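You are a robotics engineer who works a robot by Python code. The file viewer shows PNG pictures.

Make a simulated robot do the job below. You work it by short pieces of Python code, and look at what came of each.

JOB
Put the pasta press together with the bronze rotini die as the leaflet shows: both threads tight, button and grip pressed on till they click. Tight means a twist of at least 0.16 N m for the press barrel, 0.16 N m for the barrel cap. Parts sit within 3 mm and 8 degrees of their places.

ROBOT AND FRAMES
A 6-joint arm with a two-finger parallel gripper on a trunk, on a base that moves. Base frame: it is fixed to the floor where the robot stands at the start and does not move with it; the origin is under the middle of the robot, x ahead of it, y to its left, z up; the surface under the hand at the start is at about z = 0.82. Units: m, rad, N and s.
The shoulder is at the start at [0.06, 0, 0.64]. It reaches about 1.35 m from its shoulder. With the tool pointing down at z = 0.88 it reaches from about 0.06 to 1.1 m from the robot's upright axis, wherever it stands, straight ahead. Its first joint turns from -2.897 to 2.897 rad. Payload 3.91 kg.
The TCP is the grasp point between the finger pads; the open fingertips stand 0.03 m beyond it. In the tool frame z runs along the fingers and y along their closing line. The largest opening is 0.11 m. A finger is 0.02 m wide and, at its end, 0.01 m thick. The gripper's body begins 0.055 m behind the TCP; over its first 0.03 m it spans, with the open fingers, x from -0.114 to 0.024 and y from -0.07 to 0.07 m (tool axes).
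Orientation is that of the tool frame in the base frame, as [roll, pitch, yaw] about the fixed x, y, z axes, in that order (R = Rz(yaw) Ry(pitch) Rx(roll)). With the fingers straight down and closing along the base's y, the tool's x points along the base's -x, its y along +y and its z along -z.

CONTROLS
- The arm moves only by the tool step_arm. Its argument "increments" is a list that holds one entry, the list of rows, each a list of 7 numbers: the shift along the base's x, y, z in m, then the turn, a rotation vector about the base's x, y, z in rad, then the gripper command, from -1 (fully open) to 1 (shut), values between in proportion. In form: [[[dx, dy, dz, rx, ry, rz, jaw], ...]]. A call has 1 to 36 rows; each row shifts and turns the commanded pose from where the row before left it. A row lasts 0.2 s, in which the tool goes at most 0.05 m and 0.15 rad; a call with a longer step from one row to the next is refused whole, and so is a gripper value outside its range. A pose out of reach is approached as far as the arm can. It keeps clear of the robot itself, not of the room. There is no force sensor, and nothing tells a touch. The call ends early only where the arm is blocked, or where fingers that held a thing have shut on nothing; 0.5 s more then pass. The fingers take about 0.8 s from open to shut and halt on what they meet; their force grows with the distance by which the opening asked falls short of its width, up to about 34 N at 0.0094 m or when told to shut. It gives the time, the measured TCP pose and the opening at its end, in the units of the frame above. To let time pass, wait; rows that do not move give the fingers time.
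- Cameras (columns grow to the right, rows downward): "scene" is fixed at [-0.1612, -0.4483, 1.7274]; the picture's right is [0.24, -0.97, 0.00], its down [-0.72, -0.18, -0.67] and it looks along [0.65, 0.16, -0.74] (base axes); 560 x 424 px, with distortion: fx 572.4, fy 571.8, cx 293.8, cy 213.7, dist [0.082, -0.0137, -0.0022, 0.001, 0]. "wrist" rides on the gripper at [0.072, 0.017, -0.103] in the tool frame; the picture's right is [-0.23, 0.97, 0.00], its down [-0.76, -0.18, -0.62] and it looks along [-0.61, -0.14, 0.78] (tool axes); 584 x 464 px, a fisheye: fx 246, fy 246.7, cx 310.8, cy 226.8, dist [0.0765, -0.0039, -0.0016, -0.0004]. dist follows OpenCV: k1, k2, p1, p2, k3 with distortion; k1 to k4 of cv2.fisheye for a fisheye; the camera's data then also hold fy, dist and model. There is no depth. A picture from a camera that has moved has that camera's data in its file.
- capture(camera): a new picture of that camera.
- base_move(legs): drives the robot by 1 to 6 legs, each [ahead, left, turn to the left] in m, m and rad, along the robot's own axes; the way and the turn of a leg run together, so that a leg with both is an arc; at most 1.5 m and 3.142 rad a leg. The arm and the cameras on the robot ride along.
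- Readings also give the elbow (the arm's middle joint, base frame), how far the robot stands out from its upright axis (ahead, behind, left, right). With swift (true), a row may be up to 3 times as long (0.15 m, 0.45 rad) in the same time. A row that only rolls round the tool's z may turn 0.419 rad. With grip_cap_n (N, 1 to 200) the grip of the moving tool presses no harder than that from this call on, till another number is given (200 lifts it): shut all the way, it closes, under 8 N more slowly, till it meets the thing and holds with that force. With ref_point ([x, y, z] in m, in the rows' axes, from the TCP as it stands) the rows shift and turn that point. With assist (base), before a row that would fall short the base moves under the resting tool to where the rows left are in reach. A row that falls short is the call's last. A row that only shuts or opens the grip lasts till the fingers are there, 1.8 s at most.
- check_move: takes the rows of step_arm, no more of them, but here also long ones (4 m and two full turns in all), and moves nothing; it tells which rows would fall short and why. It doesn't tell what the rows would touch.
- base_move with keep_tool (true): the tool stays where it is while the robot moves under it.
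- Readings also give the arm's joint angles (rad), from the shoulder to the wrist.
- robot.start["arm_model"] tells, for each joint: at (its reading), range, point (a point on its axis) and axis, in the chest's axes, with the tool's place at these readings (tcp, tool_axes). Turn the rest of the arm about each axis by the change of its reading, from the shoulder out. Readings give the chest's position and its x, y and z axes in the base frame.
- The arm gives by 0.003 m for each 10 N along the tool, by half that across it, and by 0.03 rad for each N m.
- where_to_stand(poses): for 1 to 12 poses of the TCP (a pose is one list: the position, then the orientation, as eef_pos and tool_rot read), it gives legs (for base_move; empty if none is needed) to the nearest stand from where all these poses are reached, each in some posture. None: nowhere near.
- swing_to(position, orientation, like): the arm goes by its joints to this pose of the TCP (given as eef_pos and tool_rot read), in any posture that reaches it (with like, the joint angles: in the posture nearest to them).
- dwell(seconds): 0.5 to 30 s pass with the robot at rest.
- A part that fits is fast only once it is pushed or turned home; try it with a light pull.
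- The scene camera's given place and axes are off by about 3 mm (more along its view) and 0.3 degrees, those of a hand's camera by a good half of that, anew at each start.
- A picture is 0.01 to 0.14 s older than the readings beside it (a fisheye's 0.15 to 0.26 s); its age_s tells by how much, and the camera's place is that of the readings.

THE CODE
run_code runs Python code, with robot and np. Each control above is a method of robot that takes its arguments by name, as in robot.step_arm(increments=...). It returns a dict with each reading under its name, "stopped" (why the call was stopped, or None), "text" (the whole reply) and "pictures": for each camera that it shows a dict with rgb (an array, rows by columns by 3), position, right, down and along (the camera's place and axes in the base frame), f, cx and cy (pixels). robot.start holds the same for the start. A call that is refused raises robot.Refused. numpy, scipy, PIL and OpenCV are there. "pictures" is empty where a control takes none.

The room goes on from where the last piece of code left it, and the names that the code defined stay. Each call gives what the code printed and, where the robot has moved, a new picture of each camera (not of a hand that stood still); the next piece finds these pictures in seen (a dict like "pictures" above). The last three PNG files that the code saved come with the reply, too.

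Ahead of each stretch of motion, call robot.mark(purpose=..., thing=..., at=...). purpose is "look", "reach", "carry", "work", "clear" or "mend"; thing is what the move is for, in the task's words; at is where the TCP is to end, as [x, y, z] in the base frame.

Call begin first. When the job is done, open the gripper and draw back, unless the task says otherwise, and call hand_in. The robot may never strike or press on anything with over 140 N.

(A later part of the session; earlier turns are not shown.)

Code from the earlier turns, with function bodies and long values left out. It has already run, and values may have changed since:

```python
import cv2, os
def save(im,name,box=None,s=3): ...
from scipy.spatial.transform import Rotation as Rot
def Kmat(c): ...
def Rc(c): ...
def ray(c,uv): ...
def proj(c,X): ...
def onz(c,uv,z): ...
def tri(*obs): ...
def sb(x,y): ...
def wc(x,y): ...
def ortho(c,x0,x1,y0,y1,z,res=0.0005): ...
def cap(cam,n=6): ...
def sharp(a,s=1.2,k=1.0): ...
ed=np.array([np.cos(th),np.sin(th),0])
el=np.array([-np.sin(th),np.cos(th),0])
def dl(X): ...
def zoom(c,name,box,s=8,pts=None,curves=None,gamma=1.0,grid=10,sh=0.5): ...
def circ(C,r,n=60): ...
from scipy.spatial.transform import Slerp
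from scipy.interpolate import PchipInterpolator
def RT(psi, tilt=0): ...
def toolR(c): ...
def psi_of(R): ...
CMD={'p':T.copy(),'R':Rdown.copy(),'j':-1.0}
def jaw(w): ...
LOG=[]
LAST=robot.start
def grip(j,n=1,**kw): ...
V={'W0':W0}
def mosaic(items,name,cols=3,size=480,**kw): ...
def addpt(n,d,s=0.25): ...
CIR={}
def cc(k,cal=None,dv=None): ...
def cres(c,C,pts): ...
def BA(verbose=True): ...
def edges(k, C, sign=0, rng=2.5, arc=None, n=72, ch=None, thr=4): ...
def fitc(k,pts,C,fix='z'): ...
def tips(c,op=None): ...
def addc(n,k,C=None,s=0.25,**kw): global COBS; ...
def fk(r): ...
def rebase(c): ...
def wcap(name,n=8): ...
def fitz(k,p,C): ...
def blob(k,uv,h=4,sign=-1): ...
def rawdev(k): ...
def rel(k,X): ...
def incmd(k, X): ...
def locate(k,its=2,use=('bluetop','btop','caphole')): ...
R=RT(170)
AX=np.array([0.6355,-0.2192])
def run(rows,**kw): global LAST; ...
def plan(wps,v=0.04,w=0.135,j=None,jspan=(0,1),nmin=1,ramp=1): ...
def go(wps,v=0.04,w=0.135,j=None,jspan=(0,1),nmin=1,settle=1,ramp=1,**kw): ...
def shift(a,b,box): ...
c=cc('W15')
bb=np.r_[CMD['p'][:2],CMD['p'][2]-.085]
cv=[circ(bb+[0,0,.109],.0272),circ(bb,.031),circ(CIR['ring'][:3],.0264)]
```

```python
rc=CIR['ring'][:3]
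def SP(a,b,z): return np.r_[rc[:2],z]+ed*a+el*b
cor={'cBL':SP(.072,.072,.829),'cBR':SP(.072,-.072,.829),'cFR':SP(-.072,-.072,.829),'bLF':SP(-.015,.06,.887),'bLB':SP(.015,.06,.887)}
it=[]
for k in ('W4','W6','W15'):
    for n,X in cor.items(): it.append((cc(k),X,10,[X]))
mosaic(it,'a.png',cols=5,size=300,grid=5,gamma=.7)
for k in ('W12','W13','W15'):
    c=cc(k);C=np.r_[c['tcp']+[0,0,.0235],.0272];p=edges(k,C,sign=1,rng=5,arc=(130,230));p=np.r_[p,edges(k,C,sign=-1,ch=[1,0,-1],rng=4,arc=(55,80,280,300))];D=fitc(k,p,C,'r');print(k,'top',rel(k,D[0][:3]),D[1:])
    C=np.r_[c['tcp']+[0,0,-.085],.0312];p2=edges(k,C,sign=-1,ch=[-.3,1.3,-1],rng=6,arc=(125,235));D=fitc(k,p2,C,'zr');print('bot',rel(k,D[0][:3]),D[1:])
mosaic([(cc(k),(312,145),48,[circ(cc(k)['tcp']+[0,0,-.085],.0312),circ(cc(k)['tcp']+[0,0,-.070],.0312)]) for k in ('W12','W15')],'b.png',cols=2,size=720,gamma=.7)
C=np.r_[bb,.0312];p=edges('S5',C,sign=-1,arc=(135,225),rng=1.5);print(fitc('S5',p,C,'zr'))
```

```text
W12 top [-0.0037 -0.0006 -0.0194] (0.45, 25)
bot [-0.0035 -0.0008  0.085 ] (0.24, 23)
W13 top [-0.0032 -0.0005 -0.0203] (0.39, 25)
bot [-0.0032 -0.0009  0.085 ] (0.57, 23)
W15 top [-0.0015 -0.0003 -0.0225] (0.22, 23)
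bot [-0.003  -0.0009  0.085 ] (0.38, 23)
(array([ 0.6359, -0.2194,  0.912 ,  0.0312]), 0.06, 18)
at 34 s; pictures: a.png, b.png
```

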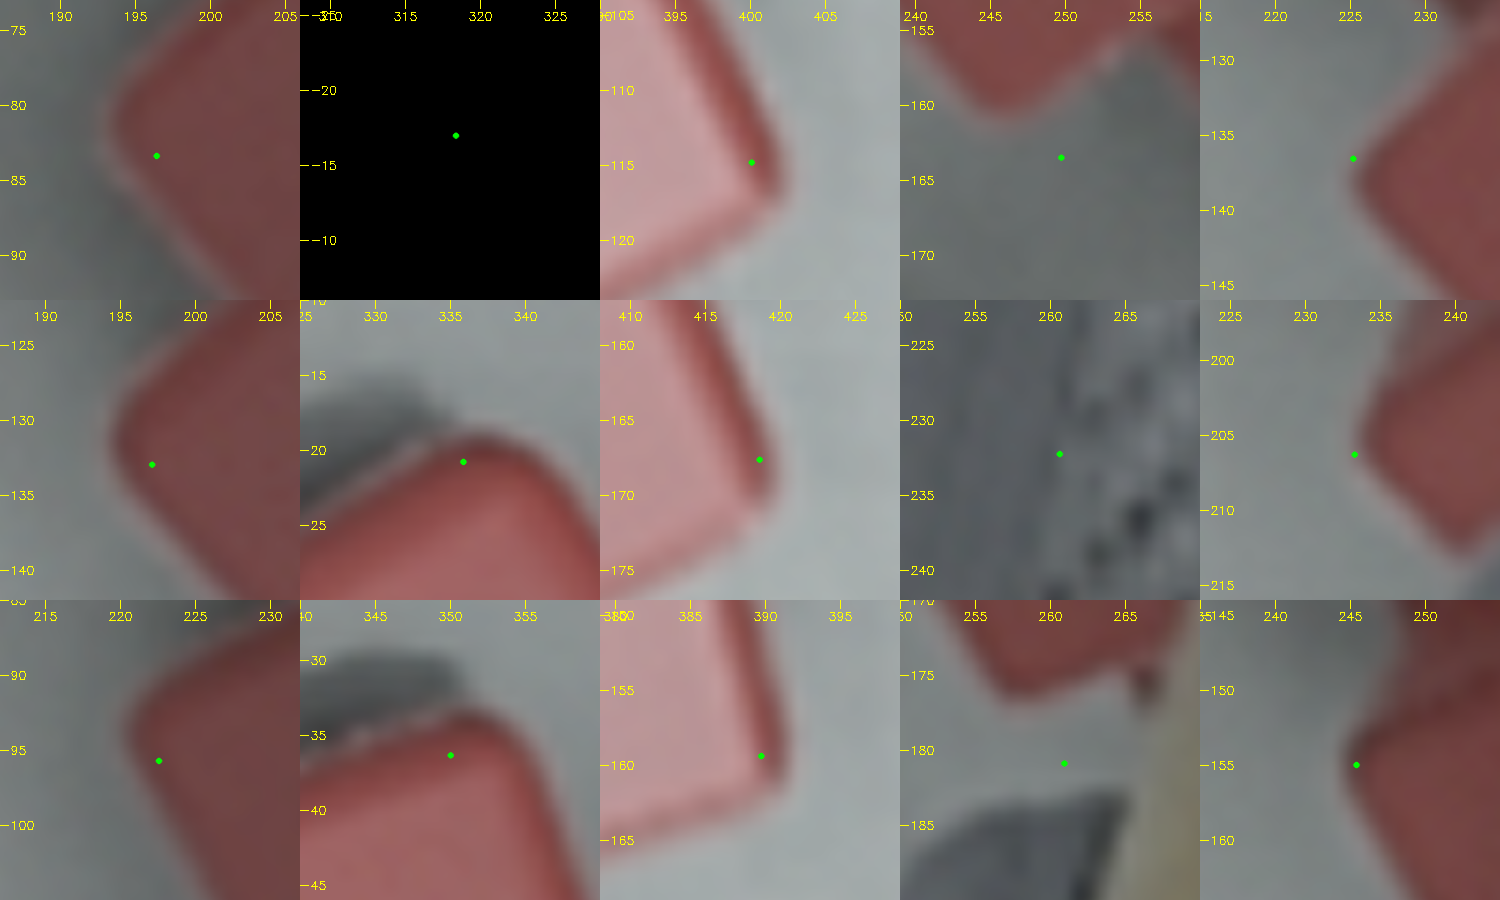

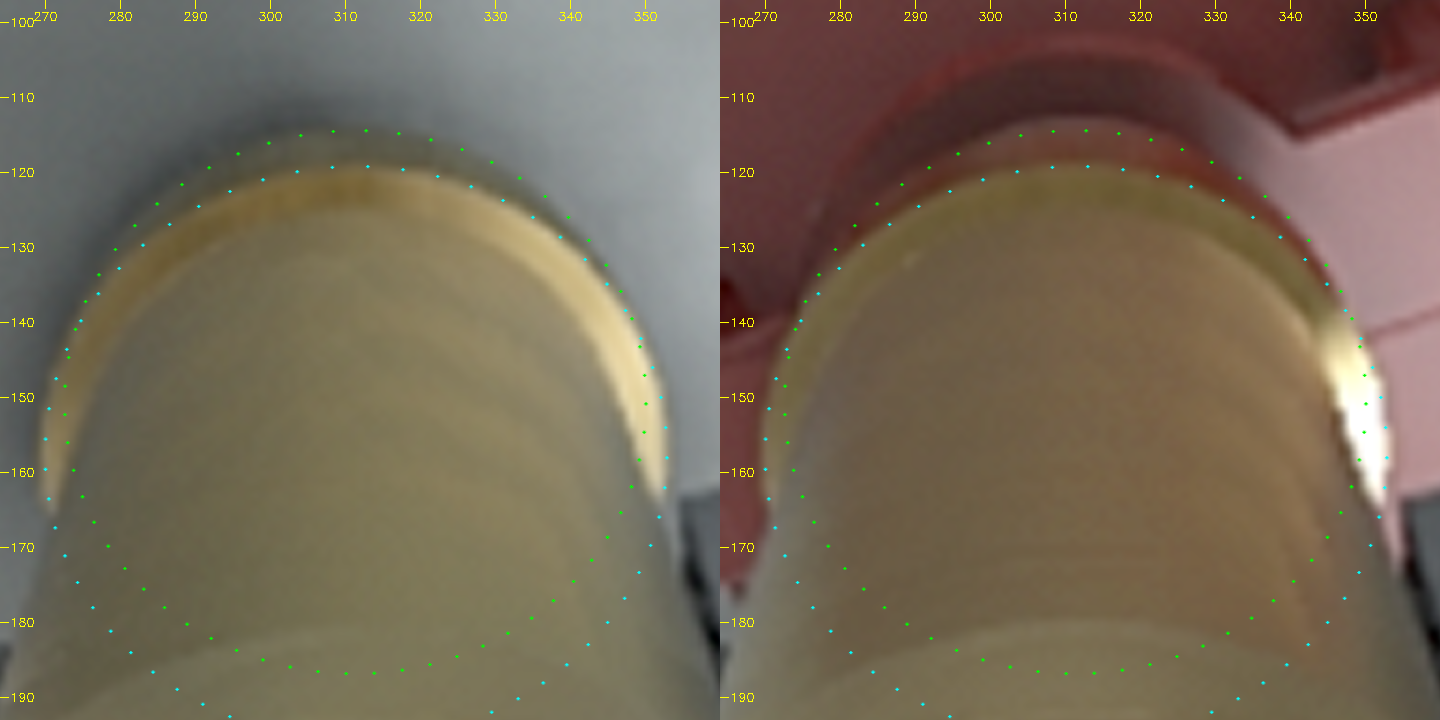

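```python
AX=np.array([0.6347,-0.2186])
go([((*AX,0.992),R),((*AX,0.977),R)],v=0.005,settle=2)
def bstate(k):
    c=cc(k);C=np.r_[c['tcp']+[0,0,.0235],.0224];p=edges(k,C,sign=1,rng=7,arc=(100,260));D=fitc(k,p,C,'r');print(k,'bore in tool',rel(k,D[0][:3]),D)
wcap('W16');V['S6']=cap('scene');bstate('W15');bstate('W16');print(shift('W15','W16',(285,190,340,212)))
bb=np.r_[CMD['p'][:2],CMD['p'][2]-.085]
C=np.r_[rc[:2],bb[2],.0312];p=edges('S6',C,arc=(135,225),rng=2);print('bottom z',fitz('S6',p,C))
cv=[circ(bb,.0312)]
mosaic([(cc('S6'),(280,185),25,cv),(cc('W16'),(312,185),90,cv)],'b.png',cols=2,size=700,gamma=.8)
```

```text
t 35.2 cmd [ 0.6347 -0.2186  0.977 ] psi 170 e [-1.  -0.2  3.8] [-0.7 -0.5  4.2] rot [-0.7  0.9  3.3] [2.4 0.8 3.2] fk [-4.2 -1.6  4.9] [0.8 0.5 1.7] open 0.0542 q7 -2.936 chest [0.0025, -0.0007]
W15 bore in tool [-0.0003  0.0002 -0.0221] (array([ 0.6352, -0.2192,  1.0191,  0.0224]), 0.44, 33)
W16 bore in tool [-0.0003  0.0001 -0.0222] (array([ 0.6344, -0.2185,  0.9992,  0.0224]), 0.48, 33)
(array([-0.33, -0.08]), 0.9)
bottom z 0.8938969306274656
at 35 s; pictures: scene, wrist, b.png
```

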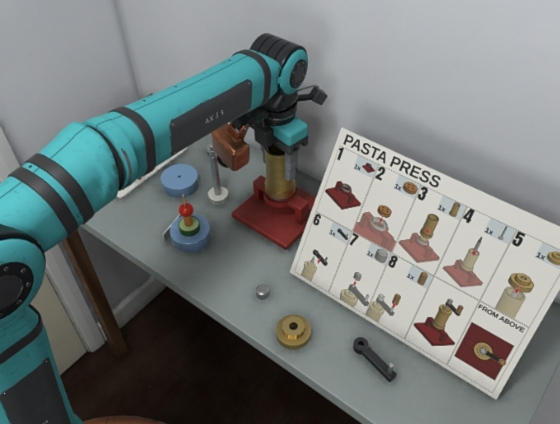

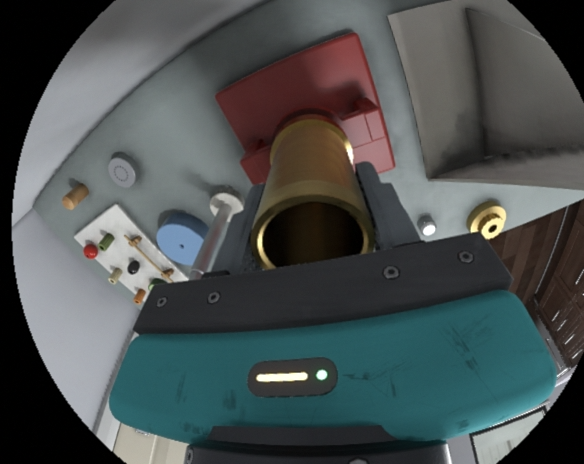

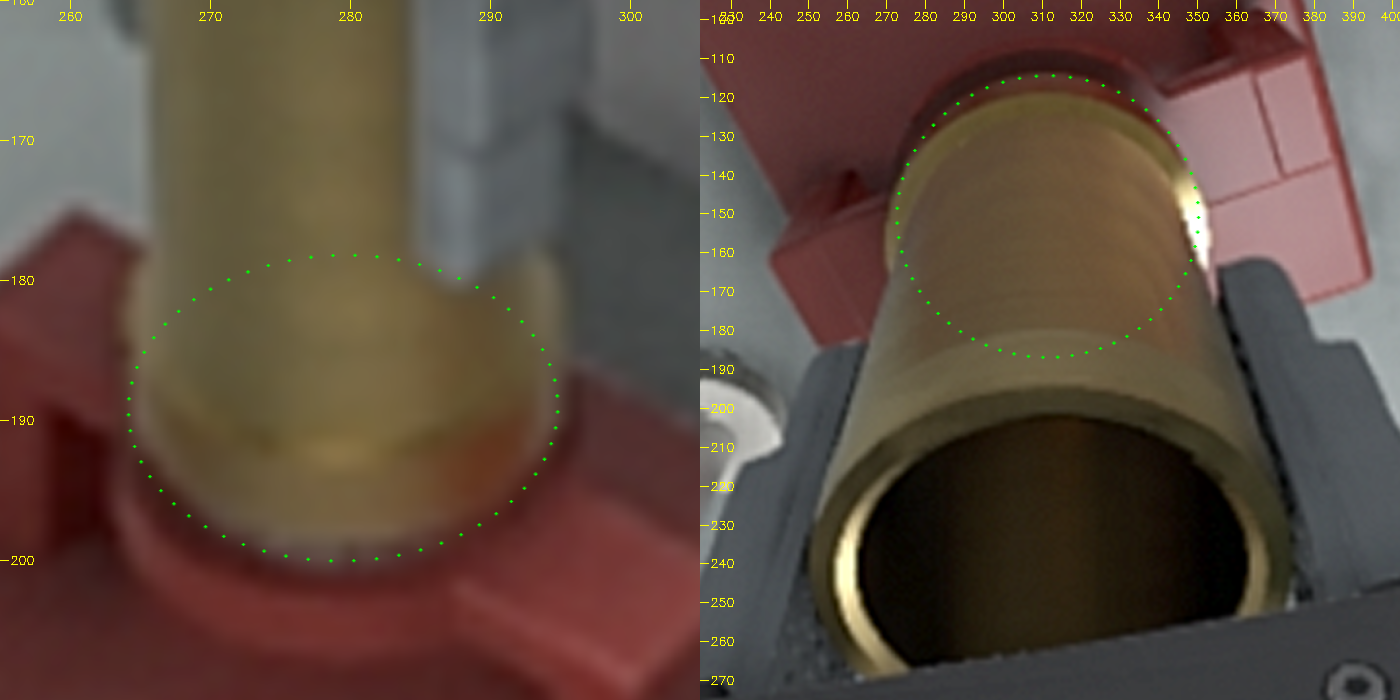

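```python
def twist(psi,w=0.25,j=None,settle=1,dz=0,**kw):
    a=np.radians(psi-(psi_of(CMD['R'])%360));n=int(np.ceil(abs(a)/w))+1;wt=np.ones(n);wt[0]=wt[-1]=.5;wt/=wt.sum()
    j=CMD['j'] if j is None else j
    return [[0,0,dz*x,0,0,a*x,j] for x in wt]+[[0,0,0,0,0,0,j]]*settle
robot.mark(purpose='work',thing='press barrel',at=[*AX,0.977])
run(twist(62,w=0.22,settle=2))
wcap('W17');V['S7']=cap('scene');bstate('W17');print(shift('W16','W17',(285,190,340,212)))
def standmove(k,ref='S0'): print('stand shift',shift(ref,k,(226,206,244,222)),shift(ref,k,(277,240,294,254)))
standmove('S7')
cv=[circ(bb,.0312)]
mosaic([(cc('S7'),(280,185),25,cv),(cc('W17'),(312,185),90,cv)],'b.png',cols=2,size=700,gamma=.8)
```

```text
t 37.7 cmd [ 0.6347 -0.2186  0.977 ] psi 62 e [ 0.6 -0.6  4. ] [ 1.2 -1.7  4.1] rot [ 1.5 -2.3  6.8] [ 0.2 -1.1  4.2] fk [-1.5 -1.4  4.1] [ 0.5 -4.5  4.5] open 0.0542 q7 -1.054 chest [0.0038, -0.0007]
W17 bore in tool [-0.0002  0.     -0.0223] (array([ 0.6348, -0.2185,  0.9993,  0.0224]), 0.37, 33)
(array([-0.94,  0.01]), 0.89)
stand shift (array([-0.02,  0.1 ]), 0.97) (array([ 0.03, -0.  ]), 0.99)
at 38 s; pictures: scene, wrist, b.png
```

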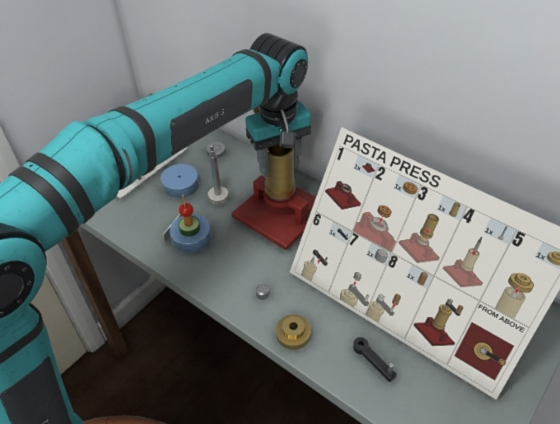

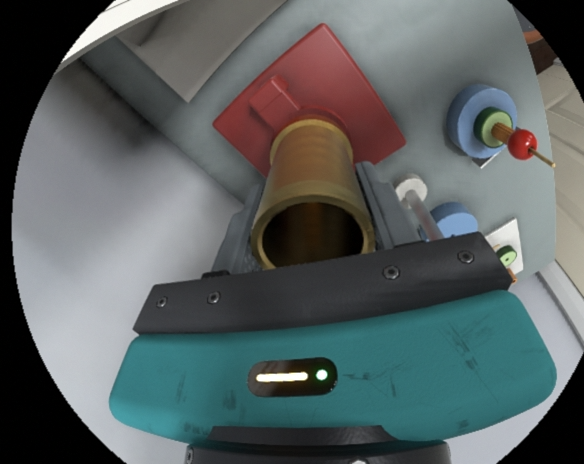

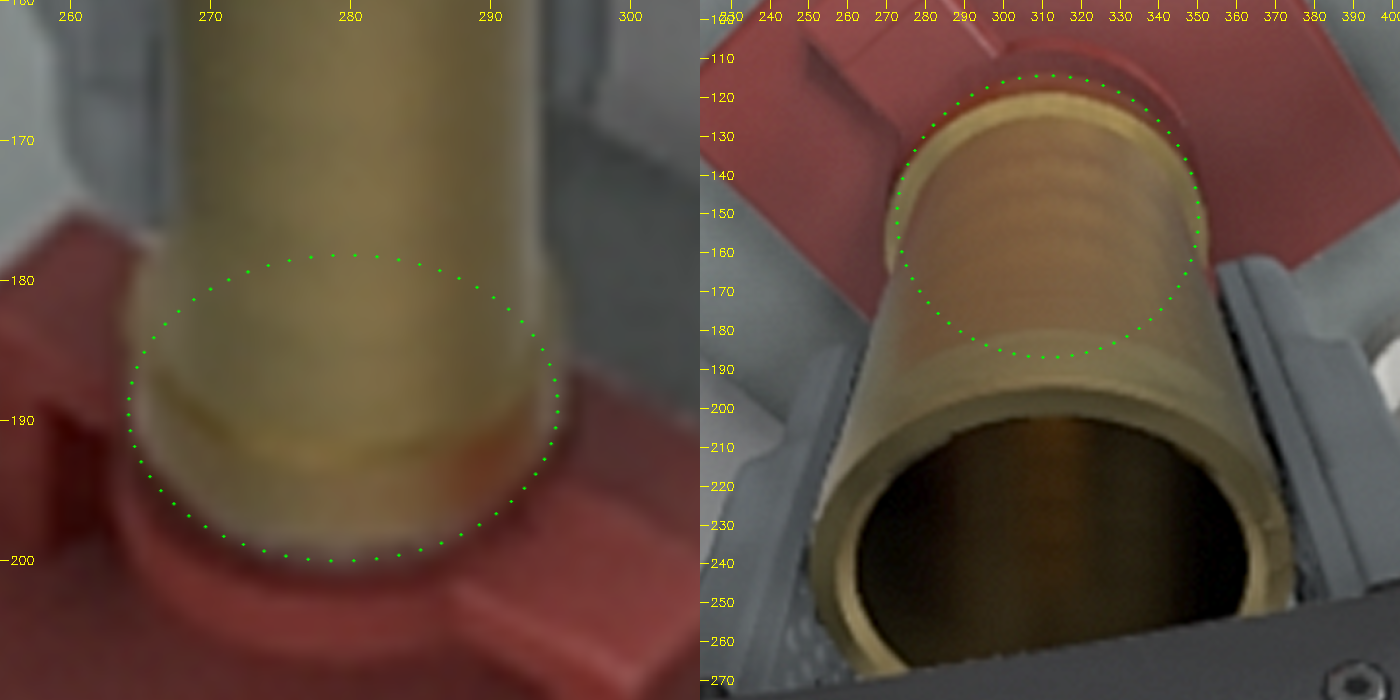

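```python
AX=np.array([0.6360,-0.2192])
rows=[[0,0,0.002,0,0,0,jaw(0.072)],[0,0,0,0,0,0,jaw(0.072)]]
t_=np.array(twist(170,w=0.38,j=jaw(0.072),settle=2));t_[1:4,:2]+=(AX-CMD['p'][:2])/3
run(np.r_[rows,t_])
wcap('W18');V['S8']=cap('scene');bstate('W18')
def brim(k,z0=1.003):
    c=cc(k);C=np.r_[AX,z0,.0224]
    for rng in (7,2):
        p=edges(k,C,sign=1,rng=rng,arc=(60,290));D=fitc(k,p,C,'r');C=D[0]
    print(k,'bore',D);return p
p=brim('W18');brim('W16',.9992);brim('W17',.9992)
print(shift('S6','S7',(268,186,292,199)),shift('S6','S8',(268,186,292,199)))
mosaic([(cc('S8'),(280,175),35,cv),(cc('W18'),(312,185),90,cv,p)],'b.png',cols=2,size=700,gamma=.8)
```

```text
t 39.8 cmd [ 0.636  -0.2192  0.979 ] psi 170 e [-1.3  0.   0.1] [-0.1 -1.1 -0. ] rot [2.2 2.6 4.8] [5.2 1.4 4.2] fk [-3.5 -1.1  0.8] [3.1 1.3 2.4] open 0.0721 q7 -2.937 chest [0.003, -0.0008]
W18 bore in tool [-0.004   0.0003 -0.016 ] (array([ 0.6325, -0.2173,  0.995 ,  0.0224]), 1.86, 33)
W18 bore (array([ 0.6359, -0.2203,  1.0021,  0.0224]), 0.67, 23)
W16 bore (array([ 0.637 , -0.221 ,  0.9993,  0.0224]), 0.56, 26)
W17 bore (array([ 0.6345, -0.2187,  1.0001,  0.0224]), 0.3, 44)
(array([-0.14,  0.23]), 0.89) (array([0.13, 0.22]), 0.94)
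at 40 s; pictures: scene, wrist, b.png
```

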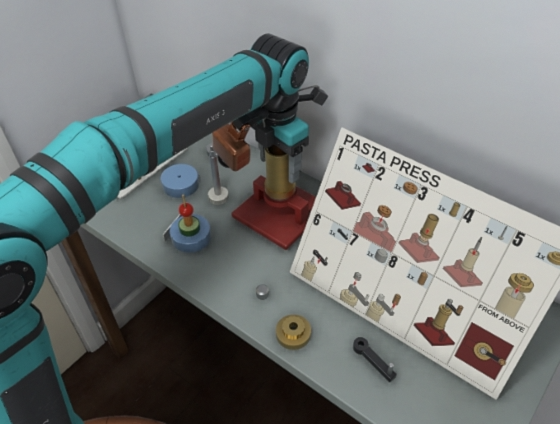

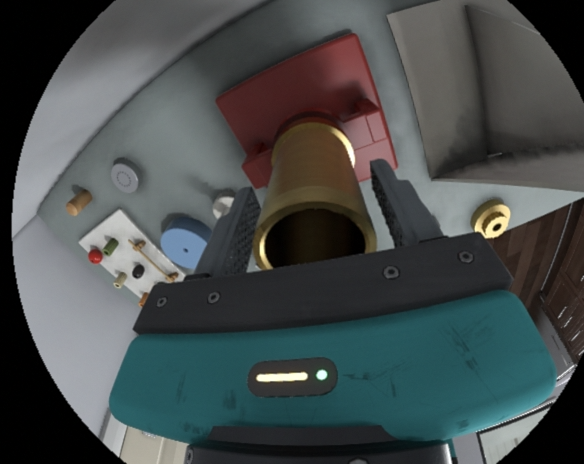

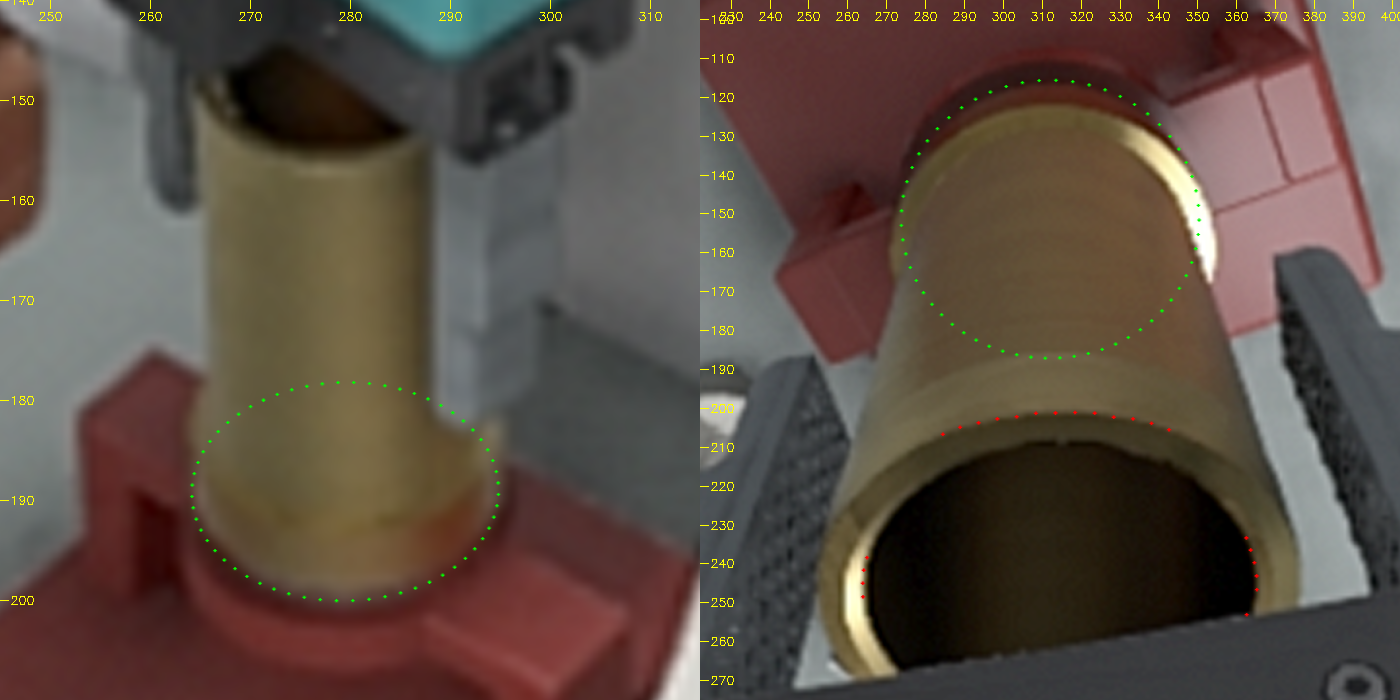

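```python
AX=np.array([0.6357,-0.2195])
def yawerr():
    l=LOG[-1];a=Rot.from_matrix(l['R']@l['cR'].T).as_rotvec()[2];b=Rot.from_matrix(Rot.from_euler('xyz',LAST['tool_rot']).as_matrix()@l['cR'].T).as_rotvec()[2]
    return (a+b+fk(LAST)[1][2])/3*1e3
def check():
    V['St']=cap('scene',2);a=shift('S0','St',(226,206,244,222))[0];b=shift('S0','St',(277,240,294,254))[0];y=yawerr()
    print('   yaw err %.1f'%y,'stand',a,b);return y,max(np.abs(a).max(),np.abs(b).max())
def stroke(stops,lim=12,dzs=-0.001,w=0.22):
    for s in stops:
        run(twist(s,w=w,settle=0,dz=dzs*((psi_of(CMD['R'])%360)-s)/108))
        y,m=check()
        if y>lim or m>0.7: print('tight?');return True
    return False
run([[*(AX-CMD['p'][:2]),0,0,0,0,jaw(0.06)],[0,0,0,0,0,0,1],[0,0,-0.001,0,0,0,1]])
stroke([100,62])
wcap('W19');V['S9']=cap('scene');print(shift('S7','S9',(268,186,292,199)))
mosaic([(cc('S9'),(280,185),25,cv),(cc('W19'),(312,185),90)],'b.png',cols=2,size=700,gamma=.8)
```

```text
t 41.0 cmd [ 0.6357 -0.2195  0.978 ] psi 170 e [-1.  -2.2  0.3] [-0.1 -0.1 -0.1] rot [3.9 1.9 3.3] [3.5 2.5 2.2] fk [-3.8 -1.1  2.9] [ 2.4 -0.4  1.5] open 0.0535 q7 -2.937 chest [0.0032, -0.0008]
t 42.8 cmd [ 0.6357 -0.2195  0.9774] psi 100 e [-1.4 -2.4  0.5] [-1.1 -0.3  0.5] rot [ 3.7 -0.6 -1.3] [ 3.1 -0.1 -5.1] fk [-3.7 -0.6  1.4] [ 4.9 -2.5 -2.4] open 0.0535 q7 -1.712 chest [0.0031, -0.0009]
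   yaw err -2.9 stand [-0.03  0.08] [0.   0.02]
t 44.2 cmd [ 0.6357 -0.2195  0.977 ] psi 62 e [-0.7 -0.3  0.6] [-2.2 -1.7  1.4] rot [ 1.  -3.9  0.1] [ 2.4 -2.   1.2] fk [-3.7 -0.9  1.9] [ 1.4 -5.6  0.3] open 0.0535 q7 -1.051 chest [0.003, -0.0007]
   yaw err 0.5 stand [-0.02  0.11] [0.02 0.02]
(array([0.  , 0.05]), 0.97)
at 44 s; pictures: scene, wrist, b.png
```

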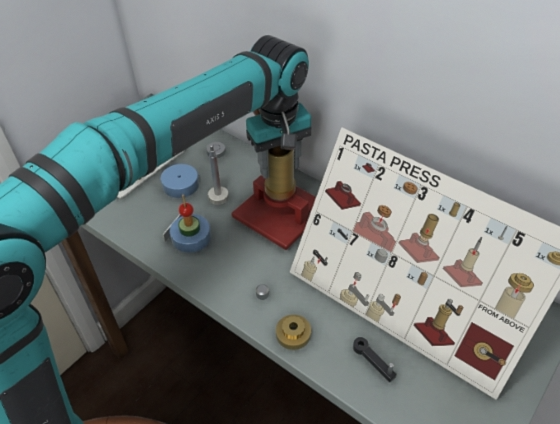

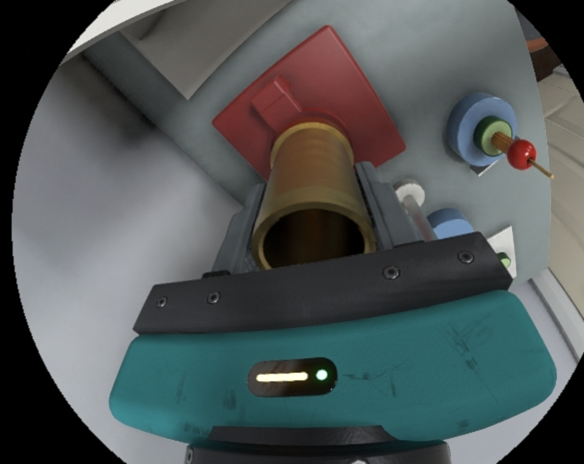

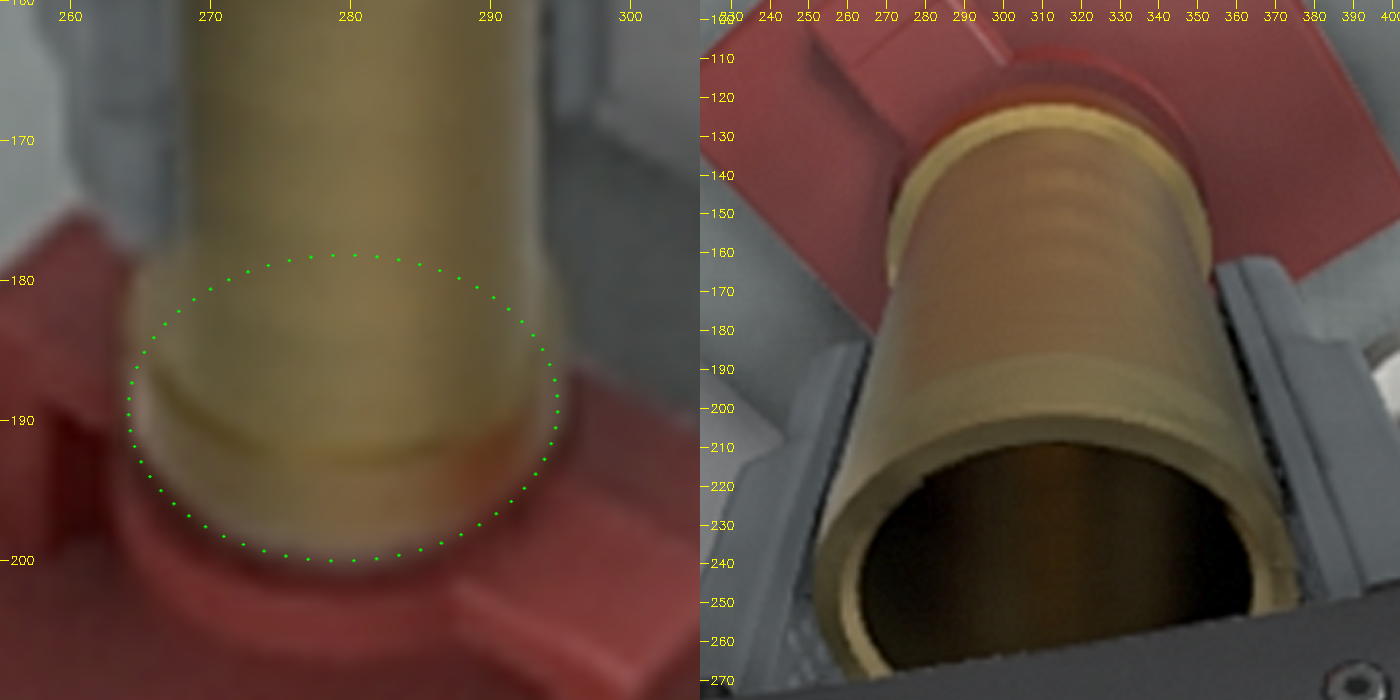

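```python
def rewind(op,psi=170,close=1,dz=-0.0005):
    rows=[[0,0,0,0,0,0,jaw(op)]]+twist(psi,w=0.38,j=jaw(op),settle=0)+[[0,0,0,0,0,0,close],[0,0,dz,0,0,0,close]]
    run(rows)
def bz(k):
    C=np.r_[rc[:2],.8935,.0312];p=edges(k,C,sign=-1,ch=[0,1,0],arc=(140,220),rng=2.5);return fitz(k,p,C)
rewind(0.07)
stroke([125,92,62])
wcap('W20');V['S10']=cap('scene');print([round(bz(k),4) for k in ('S6','S7','S8','S9','S10')])
mosaic([(cc(k),(280,192),18,cv) for k in ('S7','S9','S10')]+[(cc(k),(312,185),90) for k in ('W17','W19','W20')],'b.png',gamma=.8)
```

```text
t 47.0 cmd [ 0.6357 -0.2195  0.9765] psi 170 e [-1.3 -1.7  0. ] [-1.6  0.   0.2] rot [-0.4  1.5  6. ] [-2.7  0.6  2.2] fk [-3.7 -1.   1.7] [-0.1 -1.6  4.8] open 0.0536 q7 -2.939 chest [0.0032, -0.0008]
t 48.4 cmd [ 0.6357 -0.2195  0.9761] psi 125 e [-1.5 -1.9  0.1] [-1.3 -1.4  0. ] rot [1.7 2.  3.6] [ 0.3 -1.6  4.6] fk [-3.8 -1.   2.1] [-0.1 -1.7  3.2] open 0.0536 q7 -2.152 chest [0.0031, -0.0008]
   yaw err 3.8 stand [-0.    0.08] [ 0.03 -0.01]
t 49.6 cmd [ 0.6357 -0.2195  0.9758] psi 92 e [-1.7 -1.9  0.2] [-1.2 -0.6  0.8] rot [ 0.8  0.2 -3. ] [ 0.9  2.4 -2.4] fk [-3.8 -1.1  2.7] [-0.8 -3.9 -4. ] open 0.0536 q7 -1.569 chest [0.0027, -0.0008]
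   yaw err -3.1 stand [-0.04  0.11] [ 0.01 -0.  ]
t 50.8 cmd [ 0.6357 -0.2195  0.9755] psi 62 e [-1.3 -0.1  0.4] [-2.4 -1.  -0.1] rot [-0.4 -0.7 -1.3] [ 1.9  0.2 -4.8] fk [-4.  -0.5  1.9] [ 1.7 -2.8 -2.6] open 0.0536 q7 -1.047 chest [0.0027, -0.0008]
   yaw err -2.9 stand [-0.01  0.08] [ 0.01 -0.03]
[np.float64(0.8939), np.float64(0.8923), np.float64(0.8928), np.float64(0.8922), np.float64(0.8918)]
at 51 s; pictures: scene, wrist, b.png
```

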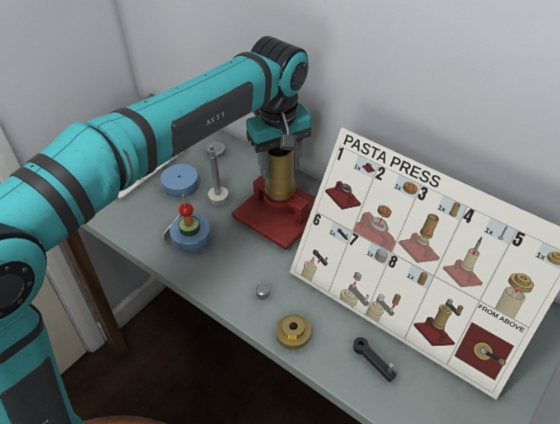

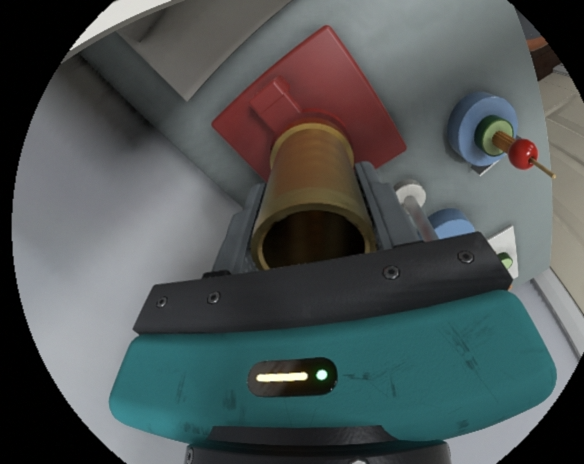

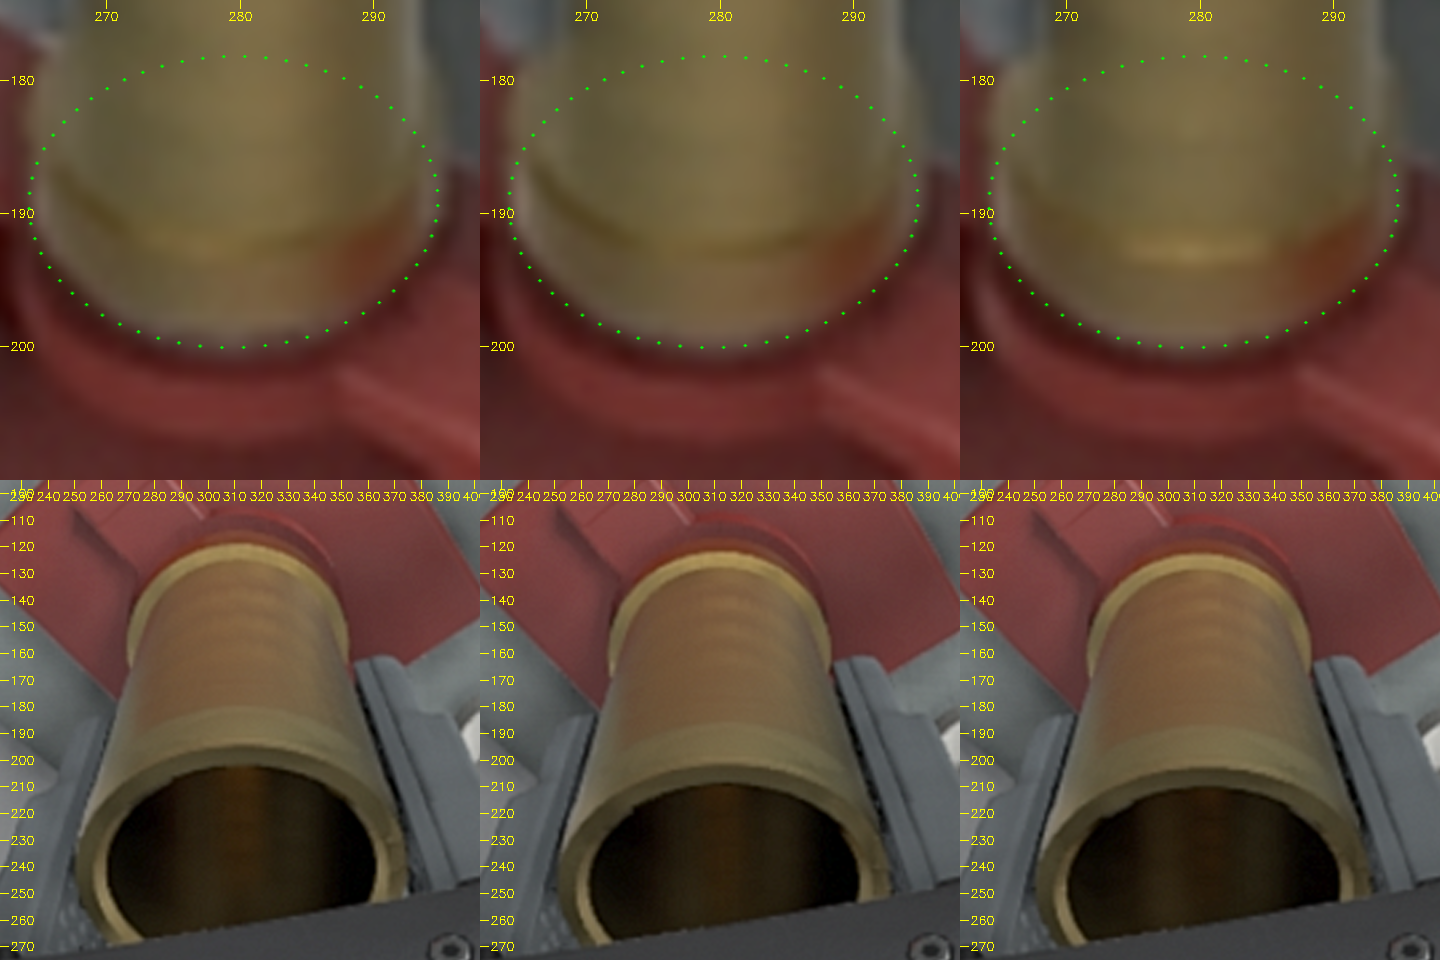

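```python
rewind(0.07,dz=0)
stroke([140,112,86,62],lim=9)
wcap('W21');V['S11']=cap('scene');print([round(bz(k),4) for k in ('S10','S11')])
mosaic([(cc('S11'),(280,192),18,cv),(cc('W21'),(312,185),90)],'b.png',cols=2,gamma=.8,grid=20)
```

```text
t 53.6 cmd [ 0.6357 -0.2195  0.9755] psi 170 e [-1.4 -0.4 -1.3] [-0.   0.5  0.4] rot [ 1.1  1.8 -1.4] [ 1.6  1.4 -0.8] fk [-3.  -0.8  0.4] [ 2.3 -0.5 -0.6] open 0.054 q7 -2.934 chest [0.0031, -0.0007]
t 54.9 cmd [ 0.6357 -0.2195  0.9752] psi 140 e [-1.6 -0.5 -1.2] [-0.3  0.   1. ] rot [3.4 2.5 2.1] [2.1 0.4 1.8] fk [-3.9 -1.1  1.9] [ 1.7 -2.4  2. ] open 0.054 q7 -2.414 chest [0.0031, -0.0008]
   yaw err 2.0 stand [-0.03  0.04] [-0.   -0.02]
t 56.2 cmd [ 0.6357 -0.2195  0.975 ] psi 112 e [-1.8 -0.6 -1.2] [-0.4 -0.6 -1. ] rot [ 2.  -0.7  2.9] [3.  2.5 1.5] fk [-3.7 -1.2  2.2] [ 1.3 -3.3  1.7] open 0.054 q7 -1.925 chest [0.0031, -0.0008]
   yaw err 2.0 stand [-0.01  0.04] [0.01 0.01]
t 57.3 cmd [ 0.6357 -0.2195  0.9747] psi 86 e [-1.6 -0.4 -0.1] [-2.1 -1.   0.2] rot [ 1.7 -0.2 -1.4] [ 1.5 -1.4 -3.7] fk [-4.2 -1.2  1.5] [ 1.4 -3.7 -3.6] open 0.054 q7 -1.466 chest [0.0027, -0.0008]
   yaw err -2.9 stand [-0.05  0.07] [ 0.01 -0.01]
t 58.3 cmd [ 0.6357 -0.2195  0.9745] psi 62 e [-1.7 -0.3  0. ] [-1.1 -1.1 -0.5] rot [ 1.  -1.3  0.8] [-1.2 -1.  -0.8] fk [-4.2 -1.1  1.8] [ 1.3 -3.8  0.4] open 0.054 q7 -1.051 chest [0.0026, -0.0008]
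   yaw err 0.1 stand [-0.02  0.11] [ 0.03 -0.02]
[np.float64(0.8918), np.float64(0.8915)]
at 58 s; pictures: scene, wrist, b.png
```

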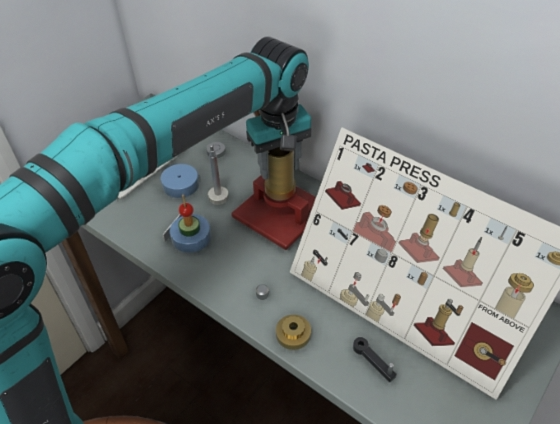

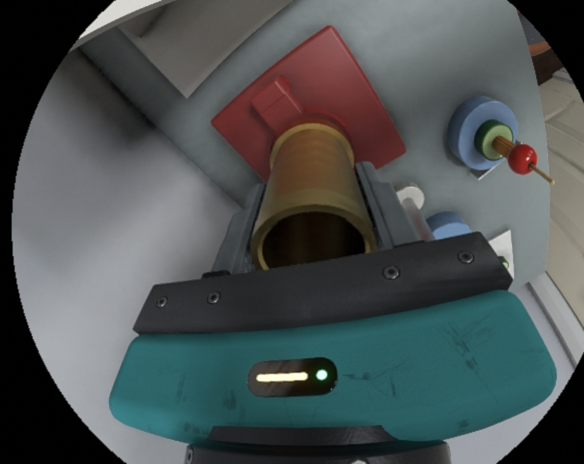

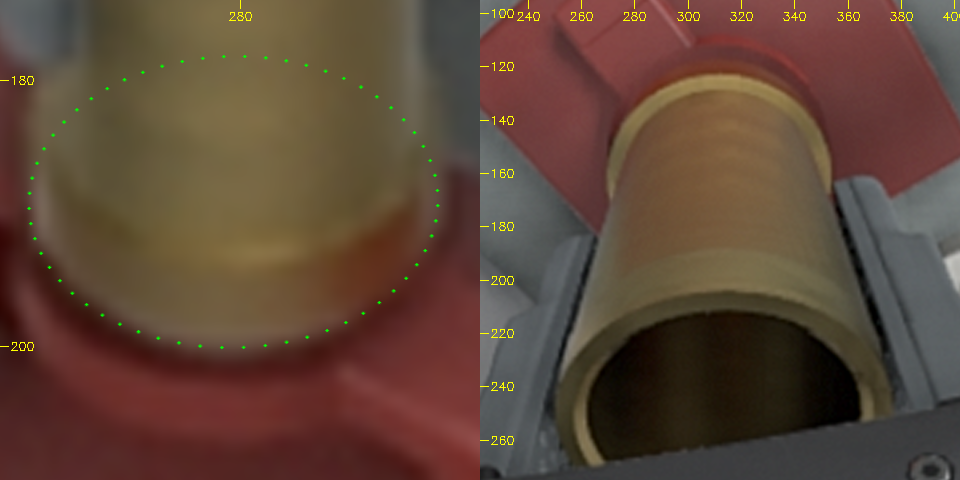

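```python
def hp(k,s=4,g=14):
    a=V[k]['rgbf'].mean(2);a=cv2.GaussianBlur(a,(0,0),.8);b=cv2.GaussianBlur(a,(0,0),s)
    return np.dstack([np.clip(128+(a-b)/(b+10)*100*g,0,255).astype(np.uint8)]*3)
mosaic([(hp(k),(312,185),70) for k in ('W16','W17','W20','W18','W19','W21')],'a.png',grid=20,sh=0)
for a,b in (('W17','W19'),('W19','W20'),('W20','W21')):
    print(a,b,'rim',shift(a,b,(285,190,340,215)),'collar',shift(a,b,(290,116,335,134)),'stand',shift(a,b,(315,18,342,40)),shift(a,b,(205,110,228,135)),shift(a,b,(393,135,412,160)))
for a,b in (('S7','S9'),('S9','S10'),('S10','S11'),('S7','S11')):
    print(a,b,'top',shift(a,b,(272,149,292,161)),'hand',shift(a,b,(250,110,310,135)))
```

```text
W17 W19 rim (array([1.14, 6.93]), 0.97) collar (array([0.72, 2.79]), 0.96) stand (array([4.46, 1.9 ]), 0.98) (array([-0.46, -1.37]), 0.99) (array([-0.16,  5.09]), 0.97)
W19 W20 rim (array([0.11, 1.23]), 0.98) collar (array([-0.25,  0.71]), 0.98) stand (array([-0.77,  0.2 ]), 0.99) (array([-0.49,  1.57]), 0.98) (array([0.74, 0.23]), 0.99)
W20 W21 rim (array([0.12, 1.4 ]), 0.97) collar (array([0.15, 0.21]), 0.99) stand (array([2.65, 0.18]), 0.99) (array([-0.45, -1.75]), 0.98) (array([-0.23,  2.25]), 0.97)
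S7 S9 top (array([-0.11,  0.44]), 0.96) hand (array([0.73, 1.84]), 0.97)
S9 S10 top (array([-0.29,  0.27]), 0.98) hand (array([-0.24,  0.57]), 0.98)
S10 S11 top (array([0.07, 0.42]), 0.99) hand (array([-0.03,  0.69]), 0.99)
S7 S11 top (array([-0.13,  1.05]), 0.92) hand (array([0.48, 3.12]), 0.97)
at 58 s; pictures: a.png
```

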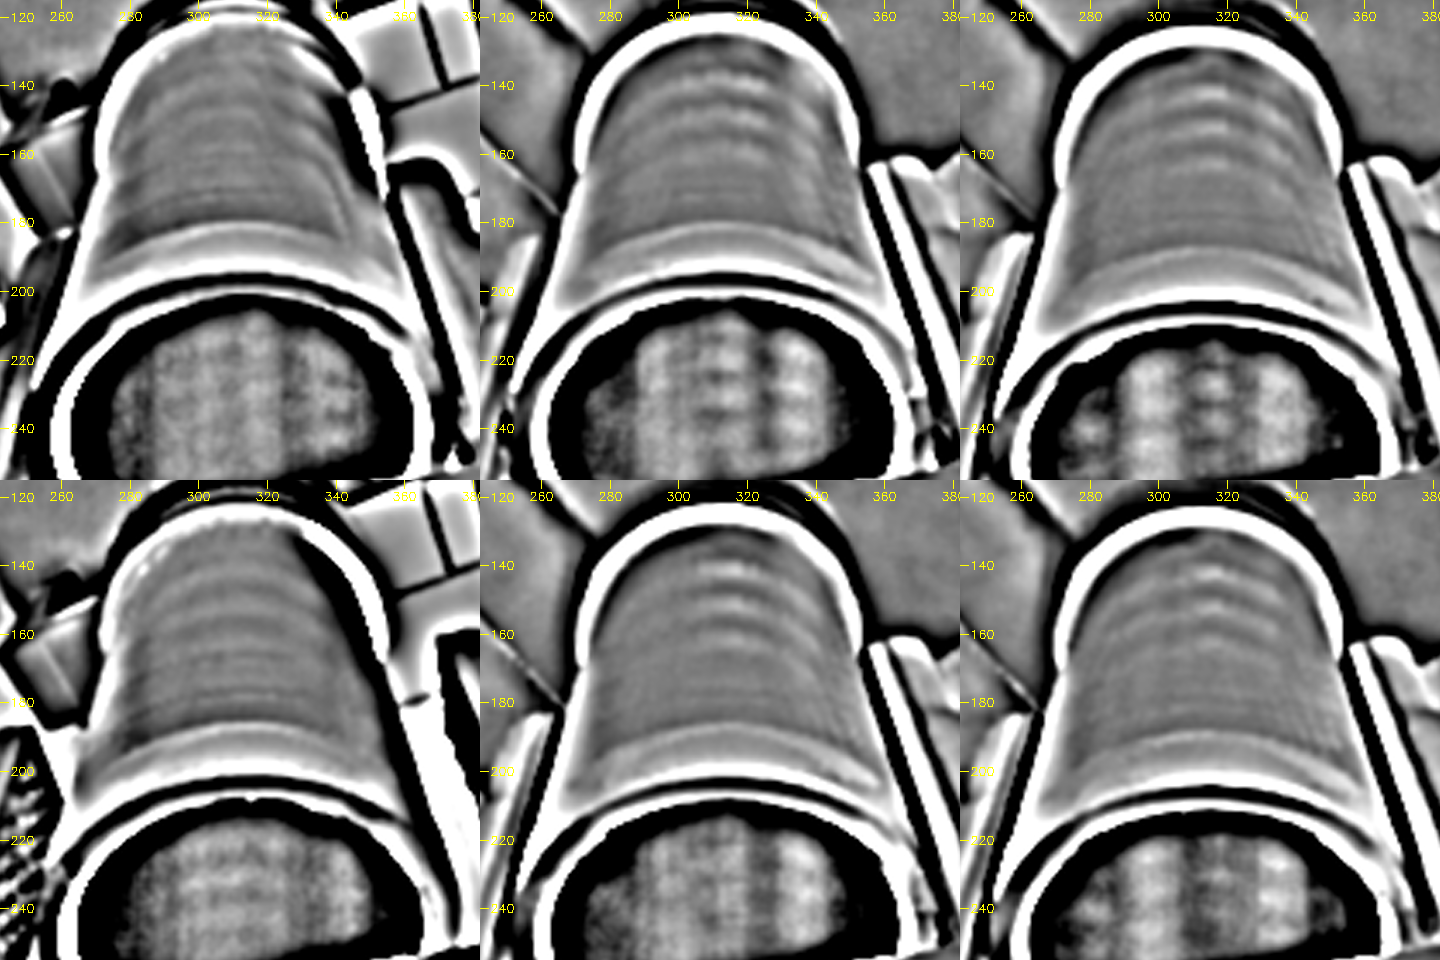

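```python
rewind(0.07,dz=0)
stroke([134,98,62],lim=8,dzs=-0.0009)
wcap('W22');V['S12']=cap('scene')
print('top',shift('S11','S12',(272,149,292,161)),shift('S7','S12',(272,149,292,161)),'rim',shift('W21','W22',(285,190,340,215)))
```

```text
t 61.3 cmd [ 0.6357 -0.2195  0.9745] psi 170 e [-2.2 -0.9 -0.6] [-0.6 -1.4 -0.4] rot [-1.7 -3.7  5.3] [-1.7 -3.7  2.2] fk [-3.7 -1.   1.1] [-1.6 -5.4  2.8] open 0.0543 q7 -2.937 chest [0.0031, -0.0008]
t 62.5 cmd [ 0.6357 -0.2195  0.9742] psi 134 e [-2.2 -0.9 -0.5] [-2.3 -1.1  0.9] rot [-3.3 -1.5  1.4] [-3.5 -2.   0.5] fk [-3.6 -1.5  0.7] [-3.  -3.8  0.4] open 0.0543 q7 -2.306 chest [0.0031, -0.0008]
   yaw err 0.8 stand [0.   0.06] [-0.01 -0.03]
t 63.8 cmd [ 0.6357 -0.2195  0.9739] psi 98 e [-2.2 -0.9 -0.4] [-1.5 -0.6  0.6] rot [-2.8 -0.1 -1.1] [-4.3 -0.5 -1.1] fk [-3.9 -1.3  1. ] [-2.3 -1.9 -3.3] open 0.0543 q7 -1.674 chest [0.0031, -0.0008]
   yaw err -1.8 stand [-0.    0.11] [ 0.01 -0.02]
t 64.9 cmd [ 0.6357 -0.2195  0.9736] psi 62 e [-0.2 -1.3 -1.4] [-2.2 -0.6 -0.2] rot [-2.8  2.   3.7] [-2.7  4.3  1.2] fk [-4.3 -1.1  1.3] [-1.6 -0.   2.1] open 0.0543 q7 -1.051 chest [0.0031, -0.0008]
   yaw err 2.3 stand [-0.03  0.09] [ 0.03 -0.01]
top (array([0.26, 0.28]), 0.98) (array([0.11, 1.34]), 0.95) rim (array([-0.56, -0.71]), 0.97)
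at 65 s; pictures: scene, wrist
```

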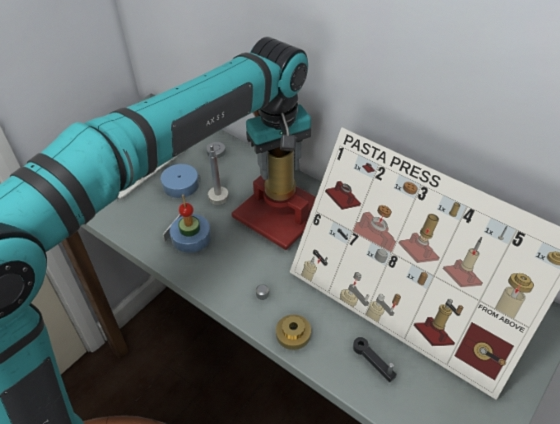

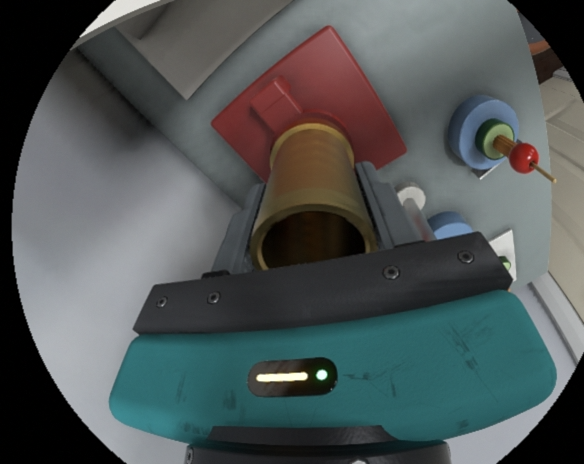

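```python
def stroke(stops,lim=12,dzs=-0.001,w=0.22,tag=None):
    for s in stops:
        run(twist(s,w=w,settle=0,dz=dzs*((psi_of(CMD['R'])%360)-s)/108))
        y,m=check()
        if tag: wcap(tag+'_%d'%s)
        if y>lim or m>0.7: print('tight?');return True
    return False
rewind(0.07,dz=0);wcap('k6_170')
stroke([134,98,62],lim=9,dzs=-0.0009,tag='k6')
wcap('W23');V['S13']=cap('scene')
print('top',shift('S12','S13',(272,149,292,161)),shift('S7','S13',(272,149,292,161)),'rim',shift('W22','W23',(285,190,340,215)))
mosaic([(cc('S13'),(280,192),18,cv)]+[(V[k],(312,205),70) for k in V if k.startswith('k6')],'b.png',gamma=.6,grid=20)
```

```text
t 67.9 cmd [ 0.6357 -0.2195  0.9736] psi 170 e [-0.4 -1.1 -0.9] [-1.5  0.3 -0.1] rot [-1.3 -0.9  4. ] [-0.6 -2.   2.2] fk [-4.1 -0.9  2. ] [-0.9 -3.5  2.8] open 0.0543 q7 -2.937 chest [0.0031, -0.0008]
t 69.1 cmd [ 0.6357 -0.2195  0.9733] psi 134 e [-0.3 -1.  -0.8] [-0.6 -0.6 -0.3] rot [-0.5  0.   1.1] [-1.7 -1.3  1.5] fk [-4.2 -1.   1.9] [-0.5 -3.  -2. ] open 0.0543 q7 -2.304 chest [0.0027, -0.0008]
   yaw err 0.2 stand [-0.02  0.07] [ 0.02 -0.01]
t 70.3 cmd [ 0.6357 -0.2195  0.973 ] psi 98 e [-0.1 -1.  -0.7] [-1.1 -0.7  0.5] rot [-0.9  0.2  3.1] [-1.1 -0.1  0.9] fk [-3.8 -0.8  1.9] [-0.5 -2.6 -0.5] open 0.0543 q7 -1.677 chest [0.0031, -0.0008]
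   yaw err 1.2 stand [-0.01  0.11] [0.03 0.  ]
t 71.5 cmd [ 0.6357 -0.2195  0.9727] psi 62 e [ 0.1 -1.1 -0.6] [-0.7  0.3  1.7] rot [-1.5  2.2  0.7] [-1.1  0.4 -1.8] fk [-3.9 -0.5  2.4] [-0.8 -2.7 -2.2] open 0.0543 q7 -1.047 chest [0.003, -0.0005]
   yaw err -1.1 stand [-0.03  0.11] [0.01 0.  ]
top (array([-0.14,  0.14]), 0.99) (array([0.03, 1.48]), 0.95) rim (array([-0.17, -1.25]), 0.99)
at 72 s; pictures: scene, wrist, b.png
```

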